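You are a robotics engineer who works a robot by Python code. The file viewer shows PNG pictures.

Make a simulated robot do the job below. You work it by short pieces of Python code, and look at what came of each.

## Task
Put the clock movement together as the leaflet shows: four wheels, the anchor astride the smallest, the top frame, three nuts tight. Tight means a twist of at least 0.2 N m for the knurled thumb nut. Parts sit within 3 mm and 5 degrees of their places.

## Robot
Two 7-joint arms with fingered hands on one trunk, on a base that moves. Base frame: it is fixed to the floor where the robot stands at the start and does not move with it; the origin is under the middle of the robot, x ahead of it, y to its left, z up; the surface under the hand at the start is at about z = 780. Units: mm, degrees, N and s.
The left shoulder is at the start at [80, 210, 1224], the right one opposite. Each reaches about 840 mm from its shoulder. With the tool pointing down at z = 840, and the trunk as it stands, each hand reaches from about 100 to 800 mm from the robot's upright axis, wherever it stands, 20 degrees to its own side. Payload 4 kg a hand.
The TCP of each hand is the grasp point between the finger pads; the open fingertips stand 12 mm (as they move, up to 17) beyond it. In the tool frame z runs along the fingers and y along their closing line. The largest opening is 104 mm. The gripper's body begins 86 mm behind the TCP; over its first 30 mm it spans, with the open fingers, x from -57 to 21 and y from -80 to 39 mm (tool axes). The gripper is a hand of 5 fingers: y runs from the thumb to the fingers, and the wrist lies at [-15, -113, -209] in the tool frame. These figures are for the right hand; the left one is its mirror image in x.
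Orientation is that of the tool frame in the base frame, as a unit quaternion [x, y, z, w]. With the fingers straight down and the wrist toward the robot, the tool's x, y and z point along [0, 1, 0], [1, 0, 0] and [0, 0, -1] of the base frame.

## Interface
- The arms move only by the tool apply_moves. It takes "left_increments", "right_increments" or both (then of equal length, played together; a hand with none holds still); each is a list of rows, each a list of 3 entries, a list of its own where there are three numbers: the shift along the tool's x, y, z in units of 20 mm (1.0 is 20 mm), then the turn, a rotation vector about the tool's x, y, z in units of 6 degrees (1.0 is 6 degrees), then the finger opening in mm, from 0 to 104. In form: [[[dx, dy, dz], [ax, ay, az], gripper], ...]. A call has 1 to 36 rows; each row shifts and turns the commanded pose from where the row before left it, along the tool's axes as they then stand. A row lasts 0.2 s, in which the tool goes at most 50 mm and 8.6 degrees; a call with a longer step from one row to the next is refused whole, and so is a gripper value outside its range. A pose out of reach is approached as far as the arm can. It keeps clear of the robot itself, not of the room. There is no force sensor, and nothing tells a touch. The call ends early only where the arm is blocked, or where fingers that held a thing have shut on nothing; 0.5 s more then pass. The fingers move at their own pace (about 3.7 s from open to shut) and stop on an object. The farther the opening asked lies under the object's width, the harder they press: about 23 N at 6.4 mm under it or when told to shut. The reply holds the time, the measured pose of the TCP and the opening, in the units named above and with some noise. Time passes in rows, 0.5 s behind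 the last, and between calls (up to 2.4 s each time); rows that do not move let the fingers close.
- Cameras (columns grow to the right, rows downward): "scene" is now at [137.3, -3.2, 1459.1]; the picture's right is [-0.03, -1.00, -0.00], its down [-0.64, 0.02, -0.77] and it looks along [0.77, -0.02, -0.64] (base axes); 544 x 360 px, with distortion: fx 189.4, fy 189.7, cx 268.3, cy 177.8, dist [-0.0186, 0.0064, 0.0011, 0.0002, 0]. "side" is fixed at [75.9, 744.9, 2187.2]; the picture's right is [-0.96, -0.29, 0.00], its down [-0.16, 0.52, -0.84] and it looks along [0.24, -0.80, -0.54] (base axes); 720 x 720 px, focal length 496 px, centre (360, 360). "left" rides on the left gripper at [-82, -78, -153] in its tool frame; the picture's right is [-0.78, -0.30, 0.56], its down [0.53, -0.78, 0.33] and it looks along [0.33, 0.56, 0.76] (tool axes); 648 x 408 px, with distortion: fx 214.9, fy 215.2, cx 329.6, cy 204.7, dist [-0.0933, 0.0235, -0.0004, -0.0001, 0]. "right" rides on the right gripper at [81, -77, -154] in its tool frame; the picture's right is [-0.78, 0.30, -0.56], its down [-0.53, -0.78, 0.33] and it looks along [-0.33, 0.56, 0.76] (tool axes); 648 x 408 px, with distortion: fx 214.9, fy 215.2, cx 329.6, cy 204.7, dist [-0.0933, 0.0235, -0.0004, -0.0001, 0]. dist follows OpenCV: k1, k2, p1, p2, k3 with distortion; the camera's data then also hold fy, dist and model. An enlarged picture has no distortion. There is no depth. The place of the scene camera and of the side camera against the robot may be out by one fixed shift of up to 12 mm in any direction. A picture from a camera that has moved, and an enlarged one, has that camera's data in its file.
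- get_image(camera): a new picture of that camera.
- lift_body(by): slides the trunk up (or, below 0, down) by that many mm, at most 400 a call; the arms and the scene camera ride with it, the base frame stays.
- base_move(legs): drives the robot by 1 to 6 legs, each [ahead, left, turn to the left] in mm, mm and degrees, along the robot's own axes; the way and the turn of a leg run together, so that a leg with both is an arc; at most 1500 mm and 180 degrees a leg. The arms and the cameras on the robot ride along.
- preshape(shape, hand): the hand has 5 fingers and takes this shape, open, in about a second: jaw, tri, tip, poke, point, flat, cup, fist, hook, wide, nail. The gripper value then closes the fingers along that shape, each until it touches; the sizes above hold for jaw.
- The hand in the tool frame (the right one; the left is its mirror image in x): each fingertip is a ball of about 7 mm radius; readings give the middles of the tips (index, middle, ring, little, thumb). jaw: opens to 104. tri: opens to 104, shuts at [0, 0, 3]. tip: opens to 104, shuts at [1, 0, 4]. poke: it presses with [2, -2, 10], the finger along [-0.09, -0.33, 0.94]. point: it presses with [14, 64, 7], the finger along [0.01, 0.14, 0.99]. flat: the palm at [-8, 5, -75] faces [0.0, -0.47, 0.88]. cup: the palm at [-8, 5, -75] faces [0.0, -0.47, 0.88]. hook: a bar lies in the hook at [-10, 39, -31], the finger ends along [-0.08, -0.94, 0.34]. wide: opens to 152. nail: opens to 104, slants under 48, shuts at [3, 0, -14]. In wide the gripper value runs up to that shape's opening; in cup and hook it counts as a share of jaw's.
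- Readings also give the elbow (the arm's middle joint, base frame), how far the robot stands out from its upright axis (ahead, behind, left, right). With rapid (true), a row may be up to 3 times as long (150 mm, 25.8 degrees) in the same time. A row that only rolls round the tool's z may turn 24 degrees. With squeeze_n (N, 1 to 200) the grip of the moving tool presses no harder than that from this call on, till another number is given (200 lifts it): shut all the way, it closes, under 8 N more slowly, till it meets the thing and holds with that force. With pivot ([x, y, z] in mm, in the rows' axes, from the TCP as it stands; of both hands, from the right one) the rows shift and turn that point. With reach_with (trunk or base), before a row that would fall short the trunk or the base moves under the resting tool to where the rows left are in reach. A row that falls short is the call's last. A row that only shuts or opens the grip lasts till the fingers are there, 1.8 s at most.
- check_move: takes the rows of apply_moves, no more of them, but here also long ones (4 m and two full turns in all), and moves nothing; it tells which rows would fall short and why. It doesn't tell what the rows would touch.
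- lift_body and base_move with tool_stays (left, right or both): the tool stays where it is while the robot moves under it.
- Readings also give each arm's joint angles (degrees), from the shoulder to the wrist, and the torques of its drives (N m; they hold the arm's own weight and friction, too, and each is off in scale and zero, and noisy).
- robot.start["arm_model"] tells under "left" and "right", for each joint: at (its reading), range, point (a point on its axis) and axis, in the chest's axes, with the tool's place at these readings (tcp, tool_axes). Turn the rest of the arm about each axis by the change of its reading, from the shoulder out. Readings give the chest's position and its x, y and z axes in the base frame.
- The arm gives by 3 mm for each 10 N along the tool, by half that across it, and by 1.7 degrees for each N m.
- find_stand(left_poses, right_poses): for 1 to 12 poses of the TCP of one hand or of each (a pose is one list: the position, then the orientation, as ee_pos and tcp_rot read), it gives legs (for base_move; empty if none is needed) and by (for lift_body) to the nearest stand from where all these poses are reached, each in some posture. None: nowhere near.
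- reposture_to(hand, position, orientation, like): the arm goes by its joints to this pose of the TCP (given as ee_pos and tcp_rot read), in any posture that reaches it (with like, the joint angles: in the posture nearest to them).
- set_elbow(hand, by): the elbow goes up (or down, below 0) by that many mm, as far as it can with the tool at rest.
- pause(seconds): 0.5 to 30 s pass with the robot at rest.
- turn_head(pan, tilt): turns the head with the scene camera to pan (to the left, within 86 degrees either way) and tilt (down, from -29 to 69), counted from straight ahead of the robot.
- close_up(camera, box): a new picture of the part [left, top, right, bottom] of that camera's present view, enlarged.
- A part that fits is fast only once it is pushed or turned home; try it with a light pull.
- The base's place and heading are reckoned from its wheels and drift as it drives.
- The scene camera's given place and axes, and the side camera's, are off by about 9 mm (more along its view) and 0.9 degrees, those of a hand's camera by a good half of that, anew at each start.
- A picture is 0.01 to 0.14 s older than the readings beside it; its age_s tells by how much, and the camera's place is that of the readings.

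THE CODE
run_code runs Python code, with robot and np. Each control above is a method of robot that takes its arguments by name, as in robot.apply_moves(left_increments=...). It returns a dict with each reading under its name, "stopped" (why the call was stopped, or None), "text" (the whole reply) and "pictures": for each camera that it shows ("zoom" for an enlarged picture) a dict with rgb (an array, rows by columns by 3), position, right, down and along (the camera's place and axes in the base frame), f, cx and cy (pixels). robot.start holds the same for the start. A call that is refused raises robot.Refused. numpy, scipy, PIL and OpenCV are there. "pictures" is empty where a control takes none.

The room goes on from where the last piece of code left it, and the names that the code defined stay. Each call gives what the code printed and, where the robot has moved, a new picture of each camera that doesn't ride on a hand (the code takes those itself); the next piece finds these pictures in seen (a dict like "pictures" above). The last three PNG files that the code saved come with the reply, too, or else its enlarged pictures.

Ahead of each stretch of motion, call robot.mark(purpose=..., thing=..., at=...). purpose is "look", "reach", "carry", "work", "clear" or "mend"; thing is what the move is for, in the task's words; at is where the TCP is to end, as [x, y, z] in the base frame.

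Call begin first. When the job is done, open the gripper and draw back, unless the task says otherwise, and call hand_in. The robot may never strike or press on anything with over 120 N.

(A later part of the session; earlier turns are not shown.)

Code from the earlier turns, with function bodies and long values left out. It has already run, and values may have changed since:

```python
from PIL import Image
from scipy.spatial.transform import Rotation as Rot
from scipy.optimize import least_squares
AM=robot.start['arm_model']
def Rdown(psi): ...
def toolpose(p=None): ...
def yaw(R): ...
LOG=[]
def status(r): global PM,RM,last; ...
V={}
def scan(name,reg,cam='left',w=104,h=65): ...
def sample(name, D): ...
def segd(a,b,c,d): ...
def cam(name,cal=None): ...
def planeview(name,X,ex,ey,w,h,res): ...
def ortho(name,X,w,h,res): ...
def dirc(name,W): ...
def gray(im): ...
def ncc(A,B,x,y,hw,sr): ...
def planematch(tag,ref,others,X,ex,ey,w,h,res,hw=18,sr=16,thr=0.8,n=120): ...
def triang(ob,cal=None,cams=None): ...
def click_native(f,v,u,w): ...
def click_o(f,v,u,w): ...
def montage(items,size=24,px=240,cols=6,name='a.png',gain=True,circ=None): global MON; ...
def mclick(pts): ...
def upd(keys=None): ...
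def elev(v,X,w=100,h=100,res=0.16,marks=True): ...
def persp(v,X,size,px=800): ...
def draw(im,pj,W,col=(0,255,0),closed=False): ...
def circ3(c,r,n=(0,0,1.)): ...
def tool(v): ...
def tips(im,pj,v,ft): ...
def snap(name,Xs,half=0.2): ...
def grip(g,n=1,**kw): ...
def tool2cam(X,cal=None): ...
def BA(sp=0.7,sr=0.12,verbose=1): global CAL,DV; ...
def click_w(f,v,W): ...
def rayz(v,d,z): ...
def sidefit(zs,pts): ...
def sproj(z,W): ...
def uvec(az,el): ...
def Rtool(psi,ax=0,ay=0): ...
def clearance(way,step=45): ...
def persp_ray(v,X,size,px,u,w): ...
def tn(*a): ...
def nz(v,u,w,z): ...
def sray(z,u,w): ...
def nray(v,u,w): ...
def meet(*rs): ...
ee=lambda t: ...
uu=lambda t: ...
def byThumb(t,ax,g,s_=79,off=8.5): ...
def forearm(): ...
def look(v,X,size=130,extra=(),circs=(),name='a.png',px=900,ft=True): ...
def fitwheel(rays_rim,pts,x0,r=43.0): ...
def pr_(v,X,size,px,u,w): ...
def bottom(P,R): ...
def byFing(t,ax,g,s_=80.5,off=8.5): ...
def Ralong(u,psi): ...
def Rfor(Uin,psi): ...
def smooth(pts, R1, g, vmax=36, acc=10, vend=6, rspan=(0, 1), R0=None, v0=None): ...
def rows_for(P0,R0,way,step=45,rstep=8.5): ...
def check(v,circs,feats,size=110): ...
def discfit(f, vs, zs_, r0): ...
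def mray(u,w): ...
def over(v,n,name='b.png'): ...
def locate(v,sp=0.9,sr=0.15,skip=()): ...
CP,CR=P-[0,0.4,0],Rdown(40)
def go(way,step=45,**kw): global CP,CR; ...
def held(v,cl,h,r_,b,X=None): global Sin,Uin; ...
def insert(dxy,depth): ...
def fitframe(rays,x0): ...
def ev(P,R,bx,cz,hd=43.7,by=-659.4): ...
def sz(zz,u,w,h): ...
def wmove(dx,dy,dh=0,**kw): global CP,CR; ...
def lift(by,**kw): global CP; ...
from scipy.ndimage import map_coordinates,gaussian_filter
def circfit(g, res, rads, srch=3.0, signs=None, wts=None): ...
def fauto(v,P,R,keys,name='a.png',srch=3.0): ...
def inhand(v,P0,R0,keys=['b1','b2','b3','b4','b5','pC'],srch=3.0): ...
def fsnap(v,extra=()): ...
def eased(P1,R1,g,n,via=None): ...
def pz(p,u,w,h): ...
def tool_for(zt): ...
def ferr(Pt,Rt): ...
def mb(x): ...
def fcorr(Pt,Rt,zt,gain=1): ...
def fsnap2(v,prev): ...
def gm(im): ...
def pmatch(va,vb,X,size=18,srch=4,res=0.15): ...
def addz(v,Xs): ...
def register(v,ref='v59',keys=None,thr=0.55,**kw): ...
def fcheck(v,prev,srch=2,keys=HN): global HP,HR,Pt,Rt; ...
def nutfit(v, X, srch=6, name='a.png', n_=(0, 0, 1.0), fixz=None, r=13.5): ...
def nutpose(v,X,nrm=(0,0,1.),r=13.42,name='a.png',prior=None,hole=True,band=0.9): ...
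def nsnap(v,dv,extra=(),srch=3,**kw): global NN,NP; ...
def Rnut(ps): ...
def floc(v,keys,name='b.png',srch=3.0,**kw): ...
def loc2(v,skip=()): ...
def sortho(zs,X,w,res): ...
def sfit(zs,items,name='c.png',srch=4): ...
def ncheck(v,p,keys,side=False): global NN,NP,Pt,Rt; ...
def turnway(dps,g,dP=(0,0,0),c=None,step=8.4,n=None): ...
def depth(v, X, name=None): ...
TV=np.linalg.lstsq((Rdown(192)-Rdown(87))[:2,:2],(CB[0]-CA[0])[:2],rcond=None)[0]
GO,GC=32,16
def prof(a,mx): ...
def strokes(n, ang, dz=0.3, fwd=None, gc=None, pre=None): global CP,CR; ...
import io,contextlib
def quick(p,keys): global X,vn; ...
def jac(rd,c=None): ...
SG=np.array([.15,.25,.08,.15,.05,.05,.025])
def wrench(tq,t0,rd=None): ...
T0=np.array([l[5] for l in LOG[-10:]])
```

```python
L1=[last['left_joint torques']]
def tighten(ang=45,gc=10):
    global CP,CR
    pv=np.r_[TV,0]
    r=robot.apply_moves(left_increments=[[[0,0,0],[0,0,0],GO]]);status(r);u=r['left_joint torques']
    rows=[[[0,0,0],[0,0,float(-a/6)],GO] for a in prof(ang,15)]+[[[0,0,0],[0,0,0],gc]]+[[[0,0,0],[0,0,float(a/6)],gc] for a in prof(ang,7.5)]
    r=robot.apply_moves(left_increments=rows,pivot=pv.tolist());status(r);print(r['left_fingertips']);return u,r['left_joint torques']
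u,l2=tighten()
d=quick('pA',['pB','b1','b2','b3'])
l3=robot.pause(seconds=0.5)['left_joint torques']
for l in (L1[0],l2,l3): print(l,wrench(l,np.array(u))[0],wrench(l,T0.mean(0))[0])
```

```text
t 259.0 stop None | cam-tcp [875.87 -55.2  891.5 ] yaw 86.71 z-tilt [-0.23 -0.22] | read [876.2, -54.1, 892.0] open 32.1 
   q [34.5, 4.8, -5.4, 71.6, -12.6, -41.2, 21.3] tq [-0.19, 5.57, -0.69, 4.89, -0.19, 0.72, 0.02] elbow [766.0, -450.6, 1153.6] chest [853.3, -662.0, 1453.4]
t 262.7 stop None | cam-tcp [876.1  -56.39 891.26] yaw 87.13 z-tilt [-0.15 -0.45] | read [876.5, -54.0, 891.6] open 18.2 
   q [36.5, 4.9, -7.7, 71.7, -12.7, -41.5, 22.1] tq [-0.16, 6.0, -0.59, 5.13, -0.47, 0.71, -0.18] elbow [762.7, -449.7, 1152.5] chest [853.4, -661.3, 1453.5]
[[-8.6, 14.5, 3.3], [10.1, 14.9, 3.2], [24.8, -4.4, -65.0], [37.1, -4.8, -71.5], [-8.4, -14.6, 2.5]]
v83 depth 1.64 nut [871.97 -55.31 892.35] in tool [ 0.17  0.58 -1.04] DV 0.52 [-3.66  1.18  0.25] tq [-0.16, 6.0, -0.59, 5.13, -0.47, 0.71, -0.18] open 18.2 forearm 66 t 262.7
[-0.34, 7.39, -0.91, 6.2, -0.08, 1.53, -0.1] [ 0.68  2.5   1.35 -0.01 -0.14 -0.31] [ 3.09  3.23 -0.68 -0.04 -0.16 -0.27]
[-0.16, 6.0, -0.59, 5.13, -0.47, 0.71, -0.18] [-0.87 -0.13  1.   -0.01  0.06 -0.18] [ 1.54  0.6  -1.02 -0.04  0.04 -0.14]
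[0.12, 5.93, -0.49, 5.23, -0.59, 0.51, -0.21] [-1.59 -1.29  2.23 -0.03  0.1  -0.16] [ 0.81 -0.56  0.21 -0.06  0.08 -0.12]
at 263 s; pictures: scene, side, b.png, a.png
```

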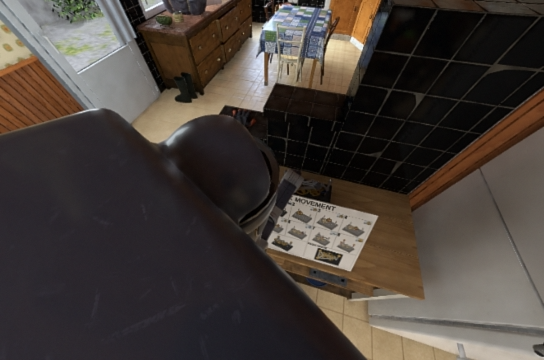

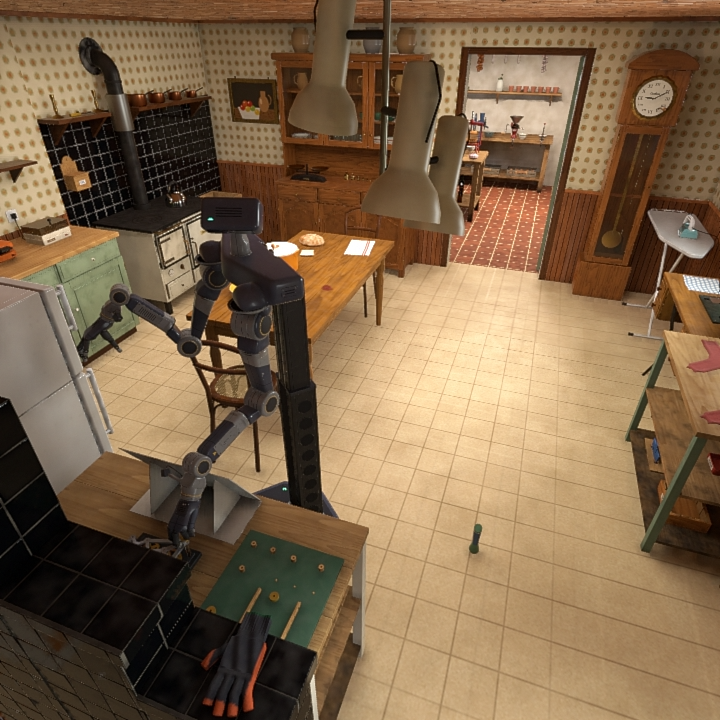

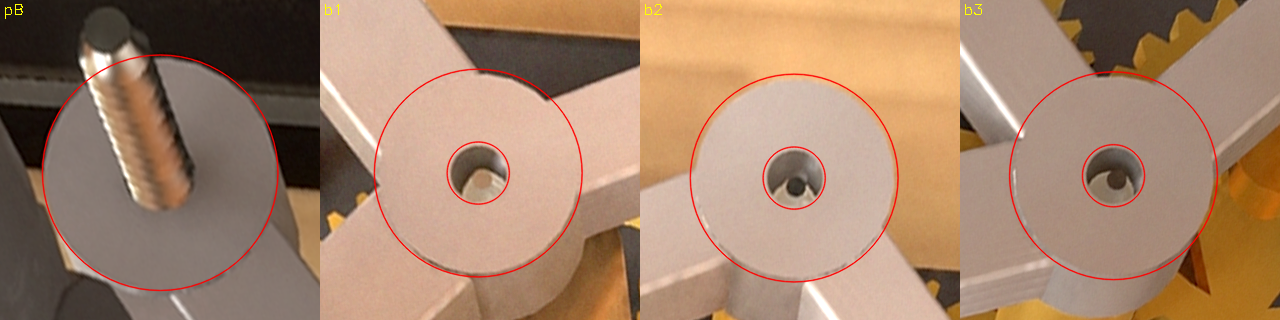

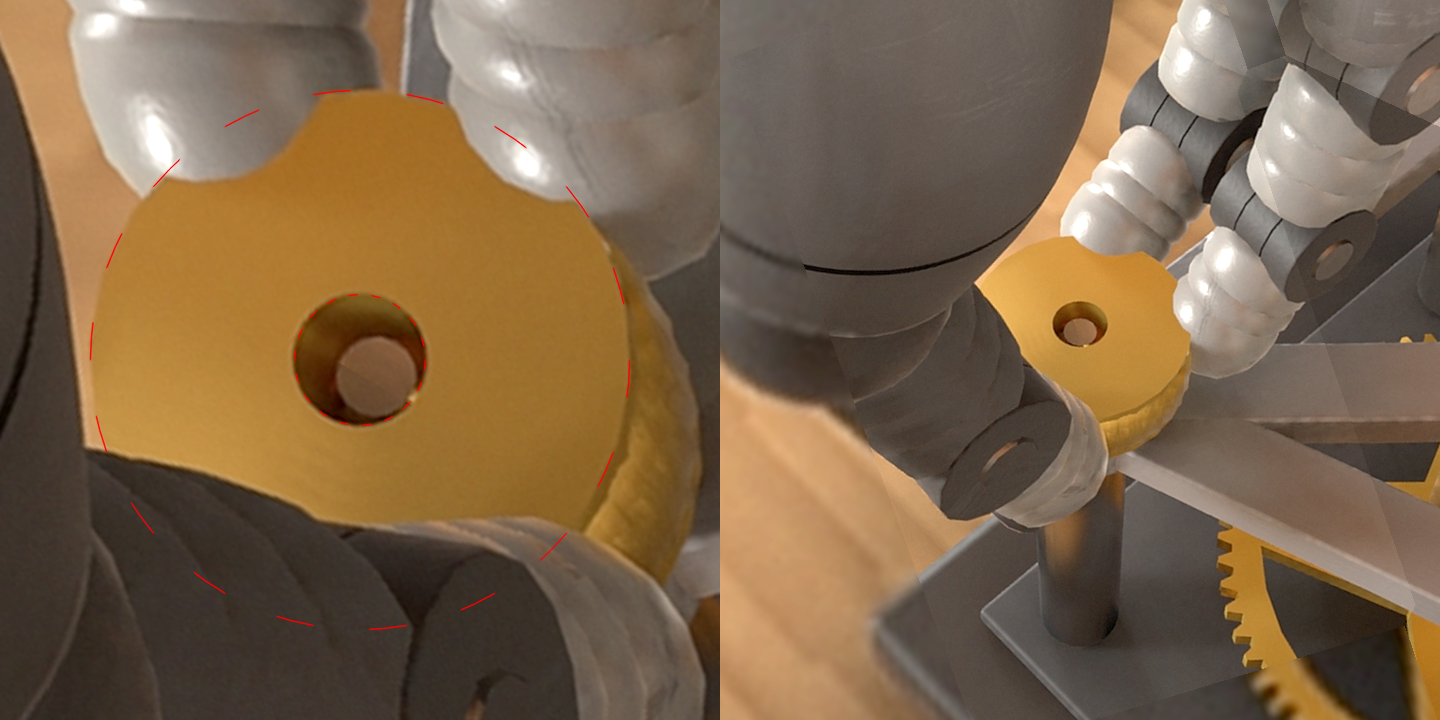

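```python
def kin(q):
    m=AM['left'];R=np.eye(3);t=np.zeros(3);A=[];P=[];Rs=[]
    for i in range(7):
        a=np.array(m['axis'][i]);a/=np.linalg.norm(a);p=np.array(m['point'][i]);P.append(R@p+t);A.append(R@a)
        Ri=Rot.from_rotvec(a*np.radians(q[i]-m['at'][i])).as_matrix();t=R@(p-Ri@p)+t;R=R@Ri;Rs.append(R)
    return np.array(A),np.array(P)/1000,Rs
def greg(q):
    A,P,Rs=kin(q);Y=np.zeros((7,28));g=np.array([0,0,9.81])
    for i in range(7):
        for k in range(i,7):
            Y[i,4*k]=A[i]@np.cross(P[k]-P[i],g)
            for j in range(3): Y[i,4*k+1+j]=0.1*A[i]@np.cross(Rs[k][:,j],g)
    return Y
print([(i,round(l[6])) for i,l in enumerate(LOG)][55:])
idx=[i for i,l in enumerate(LOG) if i<61]+[i for i,l in enumerate(LOG) if i>=61 and (l[6]>39.5 or 31<l[6]<36)]
Ys=np.array([greg(LOG[i][4]) for i in idx]);Ts=np.array([LOG[i][5] for i in idx])
SG=np.array([.2,.25,.1,.15,.06,.06,.027])
def gf(x): return np.r_[(((Ys@x[:28])*(1+x[28:35])+x[35:42]-Ts)/SG).ravel(),x[:28]/3,x[28:35]/0.05,x[35:]/(2*SG)]
s=least_squares(gf,np.zeros(42),loss='soft_l1');GX=s.x;e=gf(GX)[:len(idx)*7].reshape(-1,7)*SG
print('noise',1.48*np.median(abs(e),0),'scale',GX[28:35],'zero',GX[35:])
SG=1.48*np.median(abs(e),0)
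def text(q,t): return (np.array(t)-GX[35:])/(1+GX[28:35])-greg(q)@GX[:28]
def wr(q,ts,sm=0.1):
    ts=np.atleast_2d(ts);sg=SG*np.sqrt(1/len(ts)+0.08);J=np.vstack([jac({'left_joint angles':q,'chest axes':last['chest axes']})/sg[:,None],np.eye(6)[3:5]/sm]);w=np.linalg.lstsq(J,np.r_[text(q,ts.mean(0))/sg,0,0],rcond=None)[0]
    return w,np.sqrt(np.diag(np.linalg.inv(J.T@J)))[5].round(3)
for l in LOG[-20:]: print(round(l[6]),text(l[4],l[5]),*wr(l[4],l[5]),l[7][4][0])
print(wr(last['left_joint angles'],[l2,l3]))
```

```text
[(55, 19), (56, 59), (57, 59), (58, 59), (59, 53), (60, 52), (61, 39), (62, 38), (63, 37), (64, 37), (65, 37), (66, 37), (67, 38), (68, 38), (69, 38), (70, 38), (71, 38), (72, 38), (73, 51), (74, 40), (75, 35), (76, 20), (77, 20), (78, 20), (79, 20), (80, 19), (81, 20), (82, 21), (83, 21), (84, 20), (85, 22), (86, 21), (87, 21), (88, 21), (89, 22), (90, 20), (91, 20), (92, 20), (93, 21), (94, 32), (95, 18)]
noise [0.24 0.55 0.1  0.23 0.06 0.05 0.03] scale [ 0.    0.04 -0.18 -0.04  0.04  0.    0.  ] zero [-0.16 -0.05 -0.65  0.2   0.06  0.12  0.01]
20 [ 0.06 -0.16  0.   -0.25 -0.   -0.07 -0.01] [-0.08  0.07 -0.69 -0.01 -0.    0.  ] 0.076 -0.1
20 [ 0.36  0.07 -0.12 -0.15  0.11  0.07 -0.05] [-0.12  0.78 -1.09  0.01 -0.07 -0.1 ] 0.075 -0.8
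20 [ 0.09 -0.14  0.04  0.06 -0.12 -0.01 -0.01] [-0.44  0.16  0.03 -0.   -0.01 -0.02] 0.061 -0.8
20 [ 0.41  0.39 -0.01 -0.12 -0.14  0.03  0.03] [-0.71  0.55 -0.33 -0.02 -0.01  0.03] 0.06 -0.8
19 [ 0.35 -0.35  0.13 -0.22 -0.2  -0.13  0.  ] [-1.19 -0.06 -0.28 -0.01 -0.02  0.  ] 0.06 -0.8
20 [-0.13 -2.57  0.43 -0.7   0.46  0.08 -0.09] [ 0.04 -1.04 -3.28 -0.01 -0.03 -0.01] 0.06 0.6
21 [ 0.42 -0.92  0.1  -1.04  0.06 -0.39 -0.05] [-0.52 -0.53 -2.06 -0.03 -0.05 -0.03] 0.072 0.6
21 [ 1.17 -0.46  0.81  0.08 -0.38 -0.1  -0.12] [-2.43  0.26  0.36  0.01 -0.04 -0.07] 0.071 -1.0
20 [ 1.72  0.14  1.18  0.04 -0.61 -0.27 -0.15] [-3.58 -0.03  0.9  -0.01  0.   -0.03] 0.07 -1.1
22 [ 0.86  0.5   0.63  0.48 -0.18  0.25 -0.07] [-1.44  1.63  0.32 -0.02 -0.1  -0.1 ] 0.071 -1.3
21 [ 0.63 -0.15  0.57 -0.   -0.48 -0.23 -0.14] [-2.06 -0.64  0.87  0.02  0.08 -0.04] 0.071 -0.9
21 [ 1.41 -0.79  0.92 -0.03 -0.42 -0.19 -0.13] [-2.83  0.01  0.29  0.01 -0.05 -0.07] 0.07 -1.5
21 [ 1.14 -0.32  0.79  0.07 -0.5  -0.02 -0.1 ] [-2.21  0.92 -0.07  0.04  0.03 -0.02] 0.071 -1.5
22 [ 1.54 -0.41  1.12 -0.04 -0.49 -0.1  -0.14] [-3.08  1.01 -0.27  0.01 -0.06 -0.08] 0.071 -1.5
20 [ 0.94 -0.04  0.84  0.55 -0.65 -0.22 -0.15] [-2.96 -1.27  2.74  0.04  0.1  -0.01] 0.07 0.1
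20 [ 0.28  0.46  0.54 -0.31 -0.49 -0.23 -0.05] [-1.45  0.03 -0.18  0.02  0.16  0.1 ] 0.071 -0.5
20 [ 0.21  0.6   0.33  0.41 -0.13  0.08 -0.03] [-0.81  0.21  1.07 -0.01 -0.02 -0.02] 0.071 -0.5
21 [-0.17  1.59 -0.31  0.99  0.11  0.82 -0.11] [ 1.14  3.28  0.03 -0.01 -0.1  -0.28] 0.07 -3.7
32 [-0.02 -0.18 -0.04 -0.38 -0.    0.01  0.01] [ 0.32  0.75 -1.44  0.01  0.02  0.02] 0.07 -0.9
18 [ 0.01  0.22  0.07 -0.13 -0.26  0.   -0.19] [-0.64  0.44 -0.36  0.01  0.05 -0.18] 0.07 -8.4
(array([-0.93, -0.16,  0.24,  0.01,  0.1 , -0.15]), np.float64(0.059))
at 263 s; pictures: none, as the robot has not moved
```

```python
im=V['v81'][0]['rgb'];Image.fromarray((255*(im/255.)**.6).astype(np.uint8)).resize((1296,816),Image.BICUBIC).save('a.png')
for i,v in enumerate([f'v{j}' for j in range(71,84)]):
    P,R=tool(v);l=LOG[82+i+(1 if v=='v83' else 0)];print(v,P,'yaw %.2f'%yaw(R),np.degrees(R[:2,2]),wr(l[4],l[5])[0],l[4][6])
out=[]
for v in ('v80','v81','v82','v83'):
    with contextlib.redirect_stdout(io.StringIO()): W=nutfit(v,[872,-55.3,892.2],srch=1,name='c.png')
    o=cam(v)[0];t=np.radians(np.arange(-180,180,0.25));rr=np.arange(12.9,14.6,0.01)
    im=sample(v,(W+np.stack([rr[:,None]*np.cos(t),rr[:,None]*np.sin(t),0*rr[:,None]*t],-1)-o)@cam(v)[1]);out.append((255*np.clip(im/np.percentile(im,99),0,1)).astype(np.uint8))
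Image.fromarray(np.vstack(out)).save('b.png')
```

```text
v71 [873.54 -56.48 894.36] yaw 87.21 [-0.21  0.61] [-0.52 -0.53 -2.06 -0.03 -0.05 -0.03] 21.8
v72 [873.83 -57.22 892.14] yaw 87.38 [ 0.2  -0.05] [-2.43  0.26  0.36  0.01 -0.04 -0.07] 21.8
v73 [874.27 -57.32 892.61] yaw 87.43 [-0.05 -0.14] [-3.58 -0.03  0.9  -0.01  0.   -0.03] 21.8
v74 [872.74 -57.5  892.23] yaw 87.32 [-0.22 -0.05] [-1.44  1.63  0.32 -0.02 -0.1  -0.1 ] 21.7
v75 [873.74 -56.76 891.82] yaw 87.19 [-0.2  -0.14] [-2.06 -0.64  0.87  0.02  0.08 -0.04] 21.7
v76 [873.78 -56.6  891.66] yaw 87.21 [-0.17 -0.27] [-2.83  0.01  0.29  0.01 -0.05 -0.07] 21.3
v77 [874.11 -57.19 891.33] yaw 87.37 [-0.01  0.05] [-2.21  0.92 -0.07  0.04  0.03 -0.02] 22.2
v78 [874.62 -56.97 891.57] yaw 87.53 [-0.03  0.07] [-3.08  1.01 -0.27  0.01 -0.06 -0.08] 22.7
v79 [874.51 -57.34 890.78] yaw 86.89 [ 0.09 -0.2 ] [-2.96 -1.27  2.74  0.04  0.1  -0.01] 21.2
v80 [873.05 -56.42 891.22] yaw 87.21 [ 0.12 -0.16] [-1.45  0.03 -0.18  0.02  0.16  0.1 ] 21.5
v81 [872.61 -56.01 890.8 ] yaw 87.21 [ 0.15 -0.16] [-0.81  0.21  1.07 -0.01 -0.02 -0.02] 21.6
v82 [870.55 -56.7  890.95] yaw 87.48 [-0.12 -0.26] [ 1.14  3.28  0.03 -0.01 -0.1  -0.28] 21.7
v83 [872.12 -55.91 891.31] yaw 87.65 [ 0.01 -0.45] [-0.64  0.44 -0.36  0.01  0.05 -0.18] 22.1
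at 263 s; pictures: a.png, c.png, b.png
```

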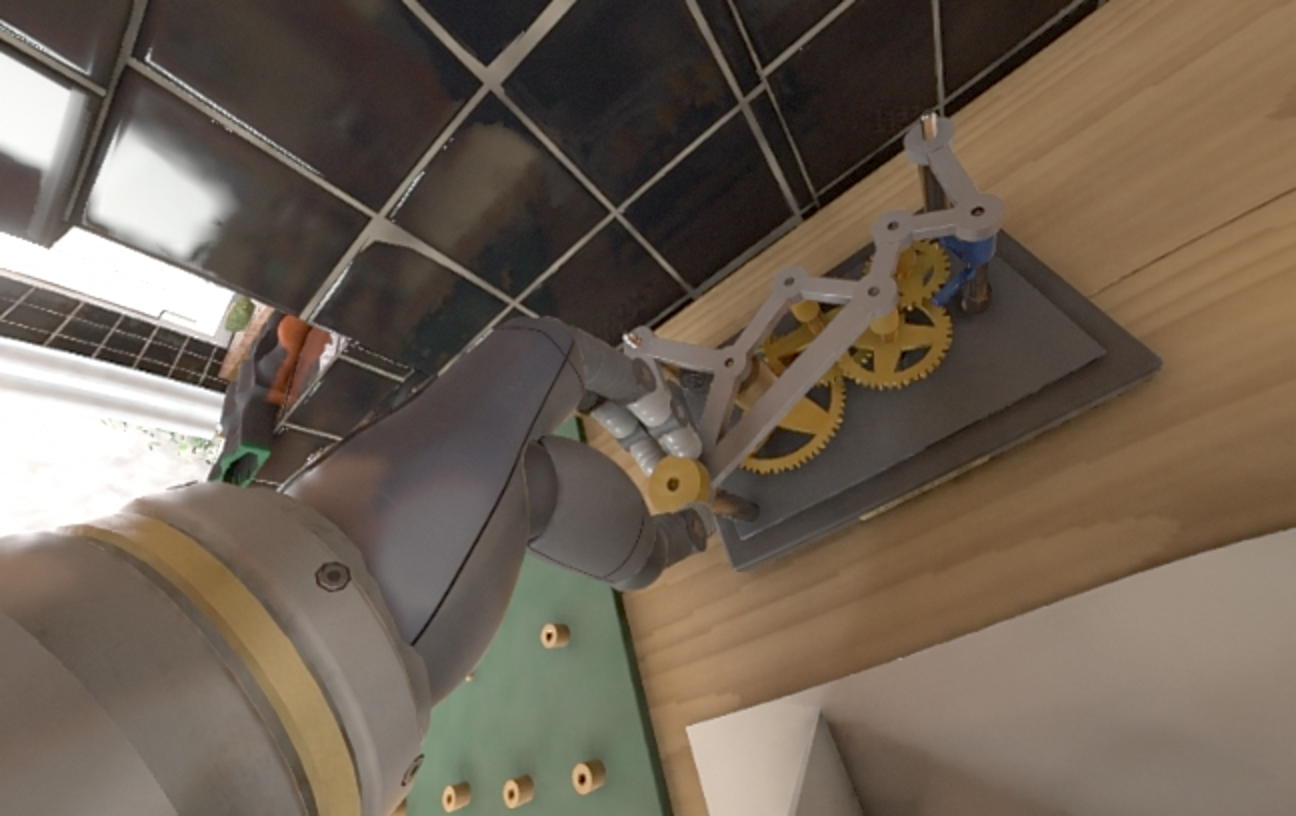

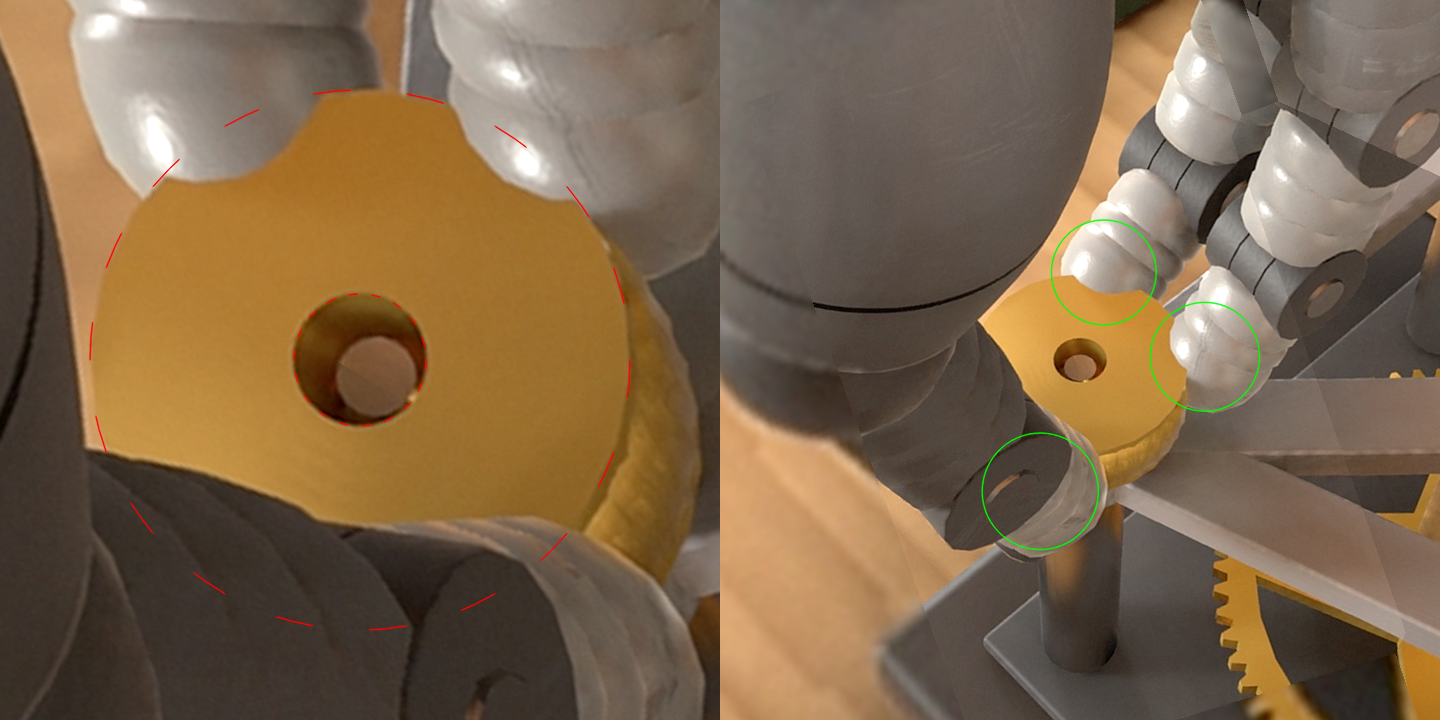

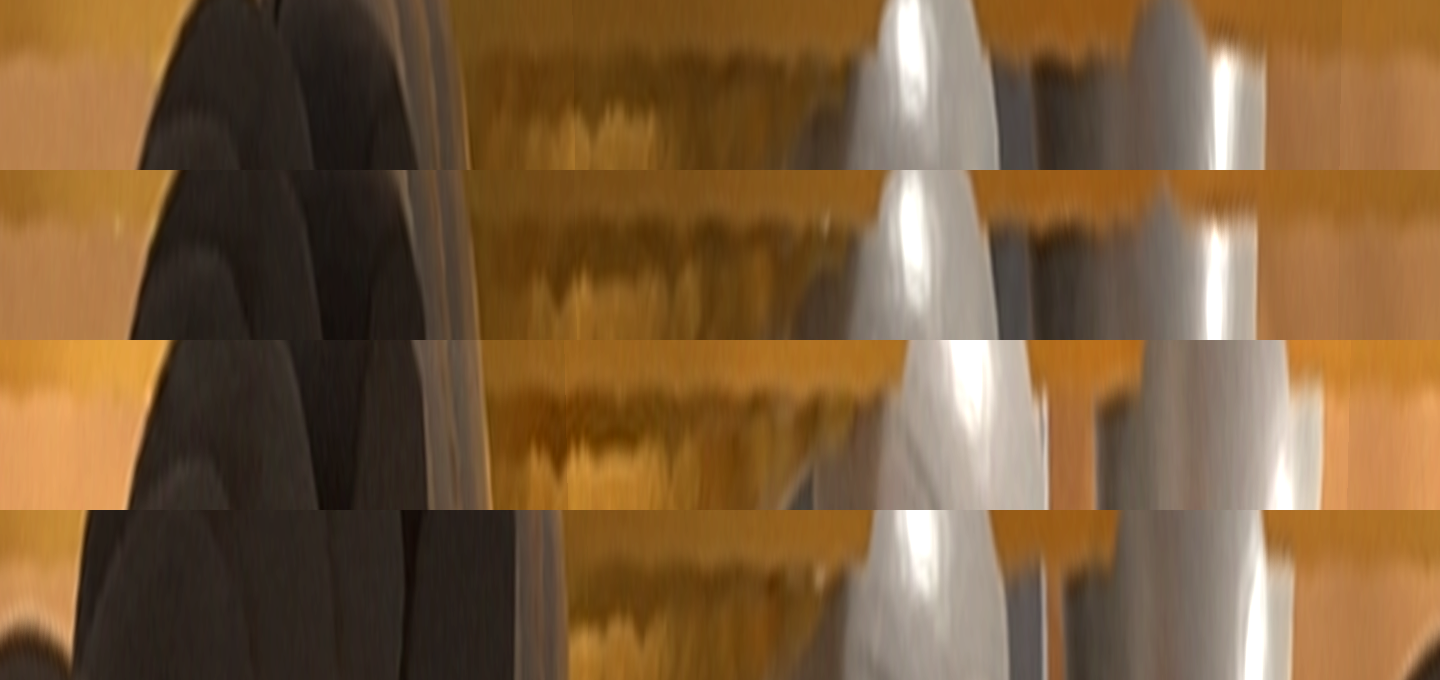

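```python
def rollrows(rows):
    global CP,CR
    pv=np.r_[TV,0];r=robot.apply_moves(left_increments=rows,pivot=pv.tolist())
    with contextlib.redirect_stdout(io.StringIO()): status(r)
    for d,a,g in rows:
        c=CP+CR@(pv+np.array(d)*20);CR=CR@Rot.from_rotvec(np.radians(np.array(a)*6)).as_matrix();CP=c-CR@pv
    if r['stopped']: print(r['text'])
    return r
def show(tag=''):
    w,s=wr(last['left_joint angles'],last['left_joint torques']);w0,s0=wr(last['left_joint angles'],last['left_joint torques'],0.03);ft=np.array(last['left_fingertips'])
    print(tag,'psi %.0f'%yaw(CR),'F tool',w[:3]@CR,'M',w[3:],s,'Mz(pure) %.2f'%w0[5],s0,'tips',ft[0,:2],ft[1,:2],ft[4,:2],'ext',text(last['left_joint angles'],last['left_joint torques']));return w
rollrows([[[0,0,0],[0,0,0],GO]]+[[[0,0,0],[0,0,float(-a/6)],GO] for a in prof(60,15)]+[[[0,0,0],[0,0,0],10]]);show('closed');quick('pA',['pB','b1','b2','b3'])
for dx,da in ((3,8),(2,8),(1.5,8)):
    rollrows([[[dx/40,0,0],[0,0,da/12],10]]*2);w=show();quick('pA',['pB','b1','b2','b3'])
    if np.linalg.norm(w[:3])>10: break
```

```text
closed psi 147 F tool [ 0.54  2.81 -1.38] M [ 0.02 -0.   -0.07] 0.066 Mz(pure) -0.06 0.041 tips [-7.4 16.2] [10.2 16.9] [ -0.8 -15.7] ext [ 1.06  0.05  0.44  0.31 -0.72 -0.21 -0.02]
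v84 depth 1.64 nut [871.71 -55.29 892.15] in tool [ 1.12  1.7  -0.76] DV 0.46 [-3.39  1.04  0.42] tq [0.89, 8.43, -0.47, 4.83, -1.54, -0.29, -0.01] open 21.0 forearm 77 t 266.5
 psi 139 F tool [ 2.28  2.25 -0.53] M [ 0.06  0.05 -0.1 ] 0.066 Mz(pure) -0.10 0.041 tips [-8.  17.3] [ 8.8 15.4] [ -4.3 -16.3] ext [ 1.24 -1.03  0.52 -0.43 -0.62 -0.51 -0.11]
v85 depth 1.67 nut [871.85 -55.27 892.4 ] in tool [-0.43  1.21 -0.64] DV 0.48 [-2.74 -0.39 -0.13] tq [1.07, 6.73, -0.35, 4.24, -1.44, -0.5, -0.1] open 19.9 forearm 74 t 267.3
 psi 131 F tool [ 5.3   0.96 -2.21] M [ 0.08  0.04 -0.13] 0.066 Mz(pure) -0.13 0.041 tips [-8.8 17.2] [ 8.8 15.4] [ -5.2 -16.5] ext [ 1.5  -2.37  0.82 -0.51 -0.74 -1.07 -0.24]
v86 depth 1.64 nut [871.9  -55.26 892.4 ] in tool [-0.81  1.25 -0.56] DV 0.47 [-3.39  0.12  0.74] tq [1.33, 4.77, -0.07, 4.28, -1.54, -0.97, -0.23] open 20.2 forearm 70 t 268.2
 psi 123 F tool [ 4.55  2.11 -1.32] M [ 0.   -0.04 -0.23] 0.066 Mz(pure) -0.21 0.041 tips [-8.6 18.3] [ 9.1 14.7] [  0.9 -15.4] ext [ 1.88 -1.36  1.16 -0.21 -0.8  -0.73 -0.29]
v87 depth 1.64 nut [871.64 -55.13 892.43] in tool [-2.77  2.66 -0.11] DV 0.43 [-3.03  0.95  0.15] tq [1.71, 5.32, 0.24, 4.69, -1.56, -0.52, -0.28] open 20.2 forearm 68 t 269.1
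at 269 s; pictures: scene, side, b.png, a.png
```

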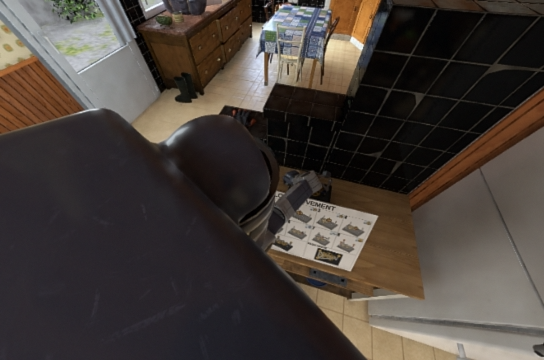

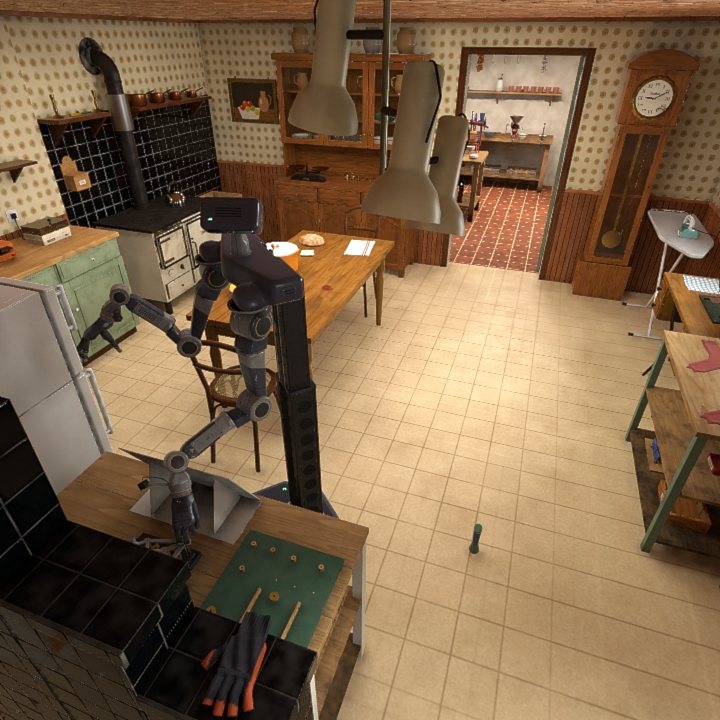

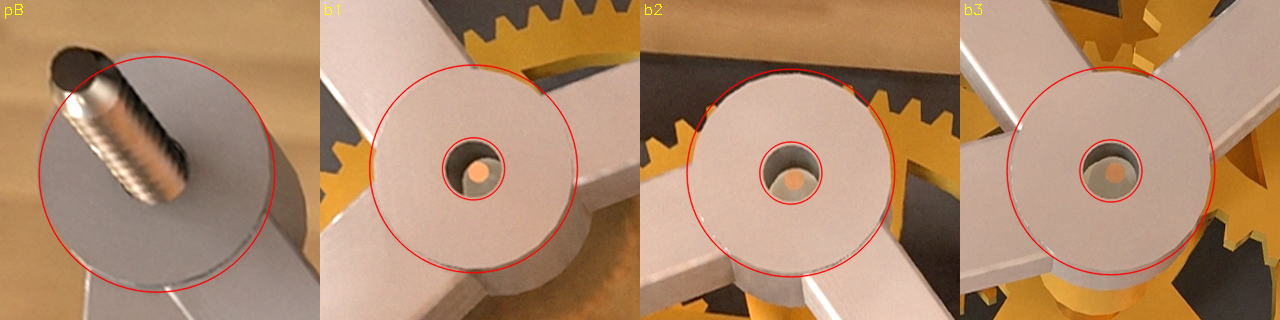

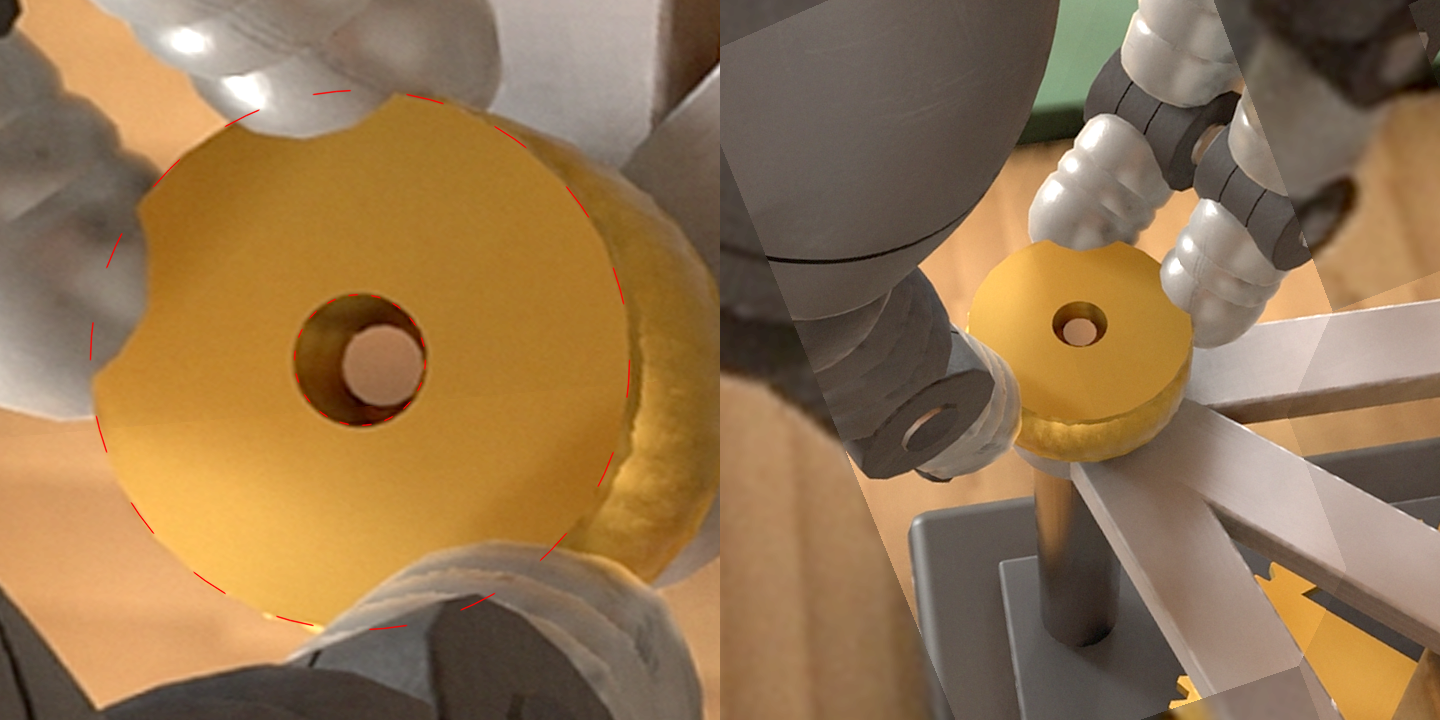

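```python
for dx,da in ((0,8),(0,8),(0,8)):
    rollrows([[[dx/40,0,0],[0,0,da/12],10]]*2);w=show();quick('pA',['pB','b1','b2','b3'])
    if np.linalg.norm(w[:3])>10: break
```

```text
psi 115 F tool [ 3.44  0.68 -0.97] M [-0.01 -0.06 -0.21] 0.065 Mz(pure) -0.18 0.041 tips [-8.1 19.6] [10.1 15.1] [ -0.8 -14.1] ext [ 1.28 -1.11  0.82 -0.09 -0.48 -0.49 -0.25]
v88 depth 1.67 nut [871.62 -55.02 891.71] in tool [-3.71  3.19 -0.13] DV 0.55 [-3.29  0.58  1.37] tq [1.11, 5.14, -0.02, 4.91, -1.15, -0.16, -0.24] open 20.7 forearm 67 t 269.8
 psi 107 F tool [-0.75 -1.98 -0.08] M [-0.   -0.05 -0.17] 0.066 Mz(pure) -0.14 0.042 tips [-8.7 19. ] [ 8.8 13.1] [  4.1 -13. ] ext [-0.7  -1.14 -0.73 -0.09  0.38  0.05 -0.11]
v89 depth 1.70 nut [871.99 -55.42 892.39] in tool [-6.37  2.83 -0.59] DV 0.55 [-4.13  0.22  0.37] tq [-0.87, 4.79, -1.27, 5.01, -0.16, 0.49, -0.1] open 19.0 forearm 66 t 270.6
 psi 99 F tool [-3.37 -2.21  0.84] M [-0.06 -0.15 -0.22] 0.067 Mz(pure) -0.14 0.042 tips [-7.8 20.2] [ 8.6 11.2] [  0.7 -12.5] ext [-1.68 -0.87 -1.55 -0.22  0.97  0.26 -0.04]
v90 depth 1.70 nut [871.94 -55.27 892.35] in tool [-7.33  3.13 -0.56] DV 0.51 [-2.84 -0.65  0.68] tq [-1.85, 4.82, -1.93, 4.96, 0.58, 0.82, -0.03] open 19.1 forearm 66 t 271.5
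at 271 s; pictures: scene, side, b.png, a.png
```

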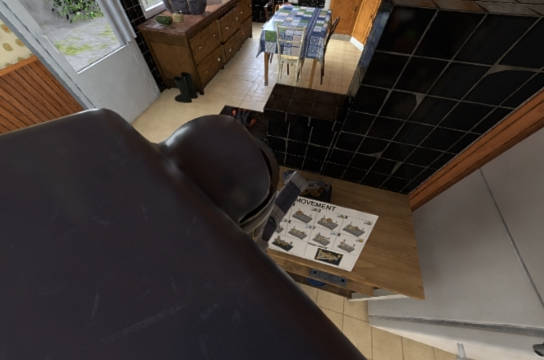

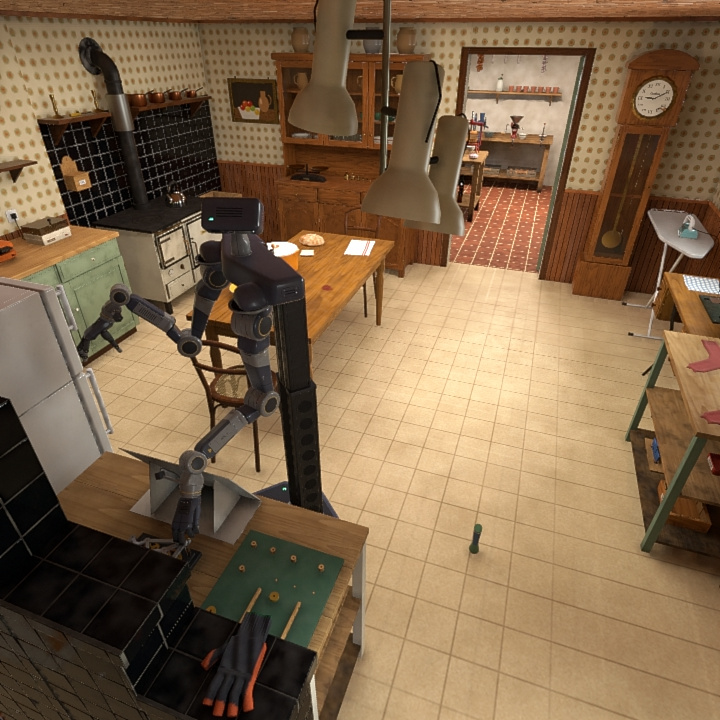

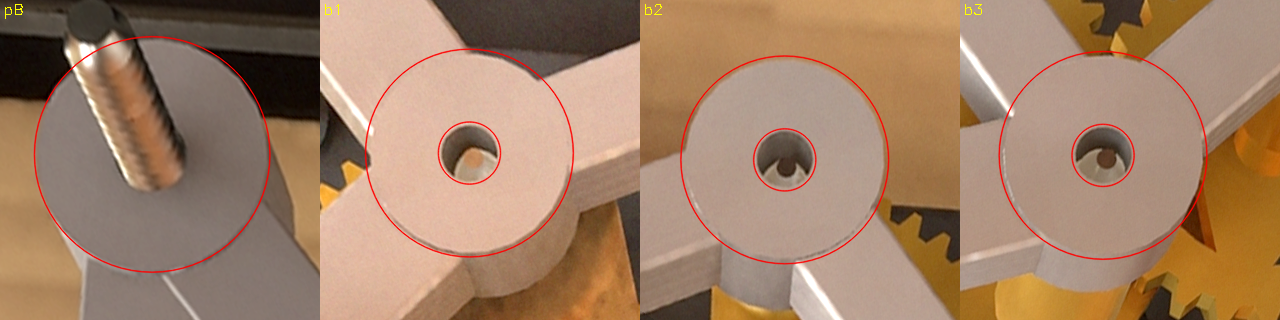

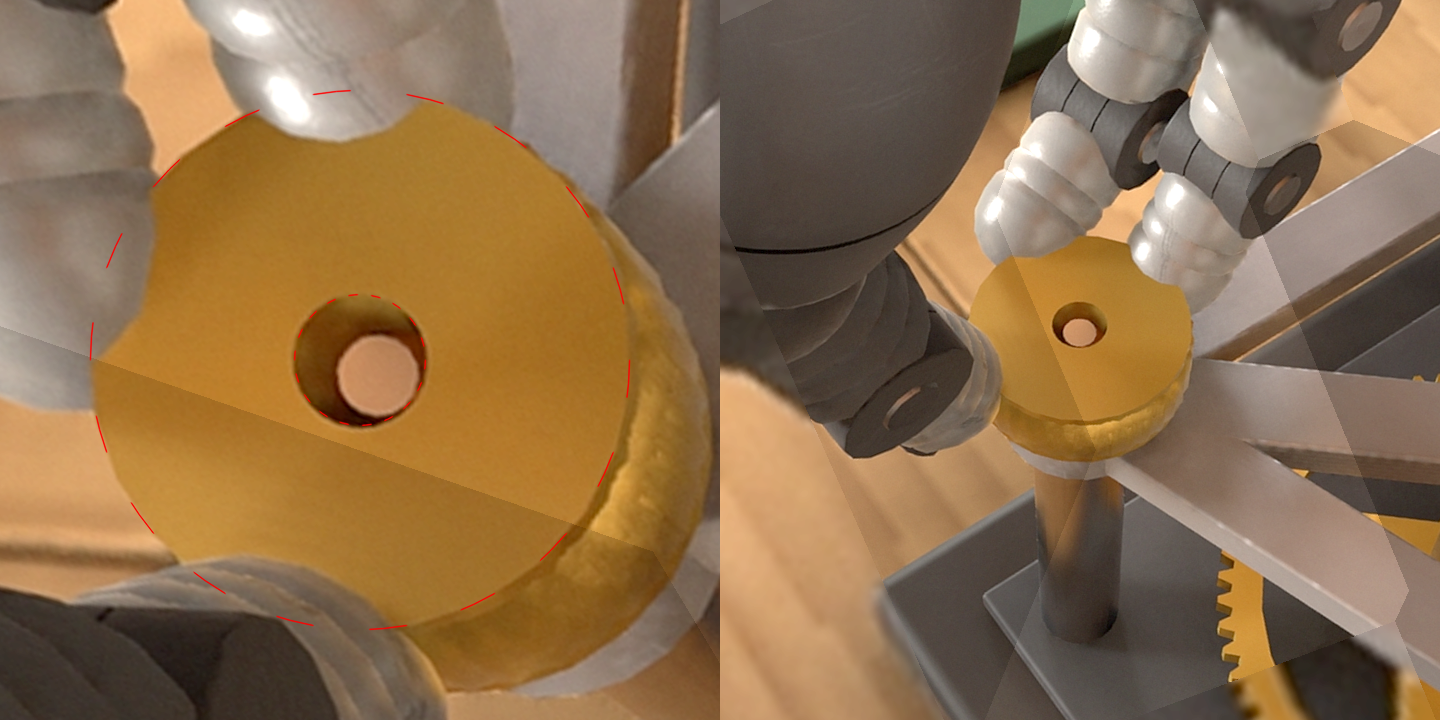

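```python
def rimprof(v,X0):
    with contextlib.redirect_stdout(io.StringIO()): W=nutfit(v,X0,srch=2,name='c.png');W,n=nutpose(v,W,name=None)
    o,R=cam(v);t=np.radians(np.arange(-180,180,0.5));rr=np.arange(12.7,14.3,0.01)
    im=sample(v,(W+np.stack([rr[:,None]*np.cos(t),rr[:,None]*np.sin(t),0*rr[:,None]*t],-1)-o)@R).astype(float);g=gaussian_filter(im,(8,1.5,0));d=np.linalg.norm(np.gradient(g,axis=0),axis=2)
    i=45+d[45:110].argmax(0);c=g[15];ok=(i>46)&(i<108)&(c[:,2]/c[:,0]<0.4)&(d[i,np.arange(len(t))]>0.12)
    r=rr[i];w=ok*np.minimum(d[i,np.arange(len(t))],0.5);r=r-gaussian_filter(r*w,16,mode='wrap')/np.maximum(gaussian_filter(w,16,mode='wrap'),1e-6)
    return t,np.clip(r,-.1,.1),w
PR={}
for v in ['v77','v78','v79','v80','v81','v82','v83','v84','v85','v86','v87','v88','v89','v90']:
    t,r,w=PR[v]=rimprof(v,[872,-55.3,892.4]);H=np.array([(r*w*np.exp(1j*k*t)).sum()/w.sum()*2 for k in range(64)]);k=np.argsort(-abs(H))[:3]
    print(v,'psi %.0f'%yaw(tool(v)[1]),[(int(a),round(abs(H[a]),3),round(np.degrees(np.angle(H[a]))/a,1)) for a in k])
```

```text
v77 psi 87 [(24, np.float64(0.041), np.float64(4.2)), (26, np.float64(0.014), np.float64(4.8)), (12, np.float64(0.012), np.float64(-0.9))]
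v78 psi 88 [(24, np.float64(0.046), np.float64(-6.7)), (26, np.float64(0.022), np.float64(6.7)), (18, np.float64(0.019), np.float64(5.5))]
v79 psi 87 [(24, np.float64(0.035), np.float64(-6.4)), (30, np.float64(0.017), np.float64(-2.2)), (26, np.float64(0.017), np.float64(6.2))]
v80 psi 87 [(24, np.float64(0.04), np.float64(-1.0)), (22, np.float64(0.018), np.float64(1.1)), (26, np.float64(0.017), np.float64(-1.6))]
v81 psi 87 [(24, np.float64(0.038), np.float64(5.1)), (26, np.float64(0.016), np.float64(3.8)), (22, np.float64(0.014), np.float64(6.6))]
v82 psi 87 [(24, np.float64(0.046), np.float64(5.2)), (26, np.float64(0.019), np.float64(4.2)), (22, np.float64(0.018), np.float64(6.1))]
v83 psi 88 [(24, np.float64(0.042), np.float64(-2.9)), (22, np.float64(0.018), np.float64(-3.7)), (26, np.float64(0.018), np.float64(-4.0))]
v84 psi 147 [(24, np.float64(0.039), np.float64(-3.5)), (22, np.float64(0.019), np.float64(8.1)), (10, np.float64(0.018), np.float64(5.4))]
v85 psi 139 [(24, np.float64(0.044), np.float64(-3.6)), (22, np.float64(0.019), np.float64(-7.3)), (26, np.float64(0.016), np.float64(0.7))]
v86 psi 132 [(24, np.float64(0.043), np.float64(-4.2)), (26, np.float64(0.031), np.float64(-1.2)), (22, np.float64(0.022), np.float64(-7.5))]
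v87 psi 123 [(24, np.float64(0.044), np.float64(-4.3)), (22, np.float64(0.021), np.float64(-7.4)), (26, np.float64(0.021), np.float64(-1.1))]
v88 psi 115 [(24, np.float64(0.031), np.float64(-3.8)), (27, np.float64(0.015), np.float64(-5.8)), (22, np.float64(0.013), np.float64(-5.1))]
v89 psi 108 [(24, np.float64(0.036), np.float64(-3.6)), (31, np.float64(0.015), np.float64(3.0)), (19, np.float64(0.014), np.float64(-0.0))]
v90 psi 100 [(24, np.float64(0.033), np.float64(-4.6)), (25, np.float64(0.019), np.float64(-6.4)), (12, np.float64(0.019), np.float64(-11.0))]
at 271 s; pictures: c.png
```

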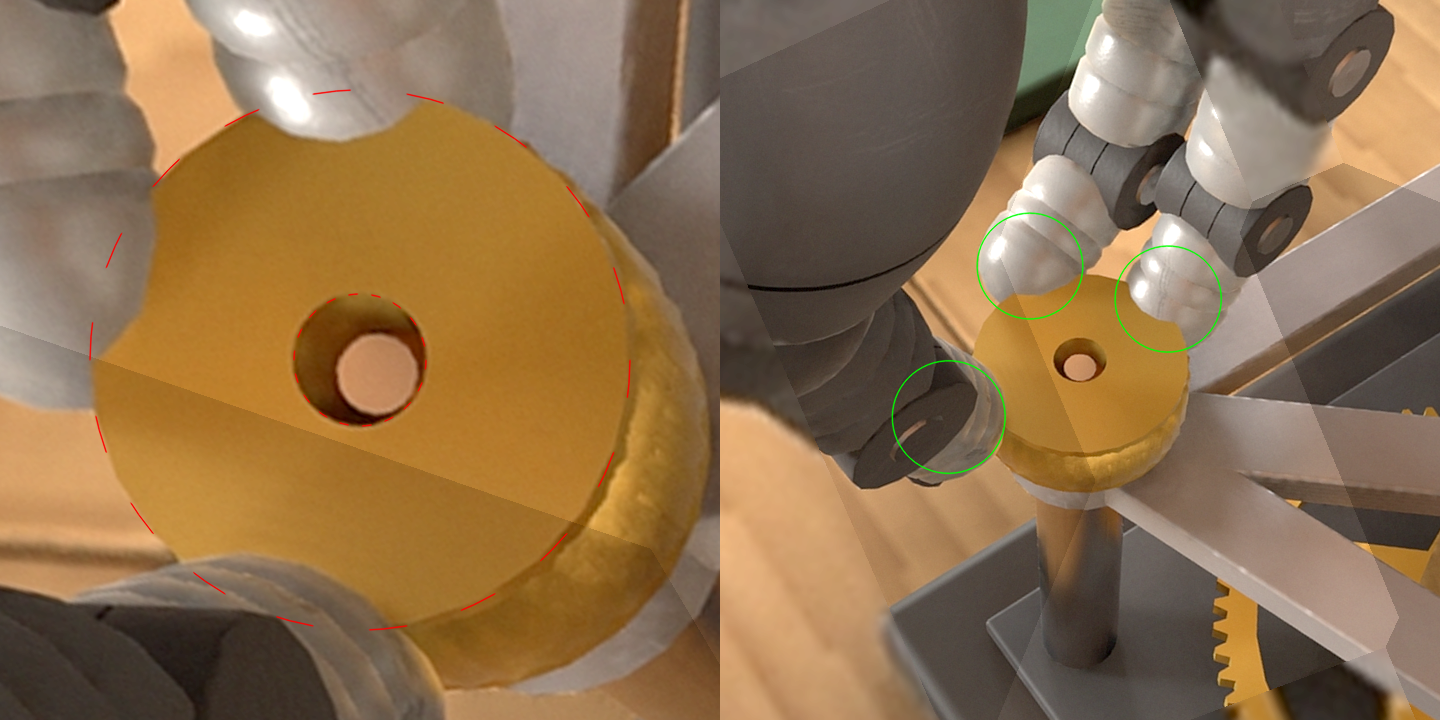

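```python
CEN=np.array([877.86,-61.49,890.19])+Rdown(87)@np.r_[TV,0]   # commanded place of the stud axis
def recentre(g,d=(0,0,0)): return [[(CR.T@(CEN+np.array(d)-CP-CR@np.r_[TV,0])/20).tolist(),[0,0,0],g]]
ang=140-yaw(CR)
rollrows([[[0,0,0],[0,0,0],GO+4]]+recentre(GO+4,[0.5,-0.8,-0.3])+[[[0,0,0],[0,0,float(-a/6)],GO] for a in prof(ang,15)]);show('open')
r=grip(0,1,squeeze_n=60);show('shut');quick('pA',['pB','b1','b2','b3']);print(r['text'][:600])
```

```text
open psi 140 F tool [-0.03  0.36  0.85] M [-0.04 -0.   -0.03] 0.066 Mz(pure) -0.04 0.041 tips [-7.3 23.1] [ 8.9 23. ] [  0.  -24.8] ext [-0.24  0.29  0.16 -0.37  0.04 -0.01 -0.05]
t 275.3 stop None | cam-tcp [877.26 -54.38 890.65] yaw 139.72 z-tilt [ 0.09 -0.12] | read [876.3, -54.4, 892.1] open 18.0 
   q [22.7, 17.9, -9.8, 57.0, -35.3, -73.0, 93.4] tq [0.17, 7.1, -0.53, 4.51, -0.96, -0.36, -0.06] elbow [792.7, -390.5, 1166.7] chest [853.2, -660.4, 1453.4]
   tips [[-9.1, 15.6, 4.0], [9.1, 16.8, 4.0], [24.8, -7.0, -62.1], [36.1, -7.3, -66.8], [-1.1, -16.9, 2.7]]
shut psi 140 F tool [ 1.62  0.47 -0.72] M [ 0.   -0.01 -0.03] 0.066 Mz(pure) -0.03 0.041 tips [-9.1 15.6] [ 9.1 16.8] [ -1.1 -16.9] ext [ 0.34 -0.81  0.28 -0.12 -0.16 -0.35 -0.07]
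v91 depth 1.40 nut [882.37 -48.45 896.53] in tool [-11.08  -2.68  -5.08] DV 0.47 [-4.18  0.1   0.83] tq [0.17, 7.1, -0.53, 4.51, -0.96, -0.36, -0.06] open 18.0 forearm 75 t 275.3
clock: 275.3
left_ee_pos: [876.3, -54.4, 892.1]
left_tcp_rot: [-0.422, 0.907, -0.001, 0.0]
left_opening: 18.0
left_shape: tri
left_fingertips: [[-9.1, 15.6, 4.0], [9.1, 16.8, 4.0], [24.8, -7.0, -62.1], [36.1, -7.3, -66.8], [-1.1, -16.9, 2.7]]
left_joint angles: [22.7, 17.9, -9.8, 57.0, -35.3, -73.0, 93.4]
left_joint torques: [0.17, 7.1, -0.53, 4.51, -0.96, -0.36, -0.06]
left_elbow: [792.7, -390.5, 1166.7]
right_ee_pos: [1405.5, -485.0, 1208.4]
right_tcp_rot: [0.396, 0.918, -0.001, 0.0]
right_opening: 103.5
right_shape: jaw
right_fingertips: [[6.2, 58.0, 3.0], [-10.1, 59.1, 4.4], [-28.6, 59.4,
at 275 s; pictures: scene, side, b.png, a.png
```

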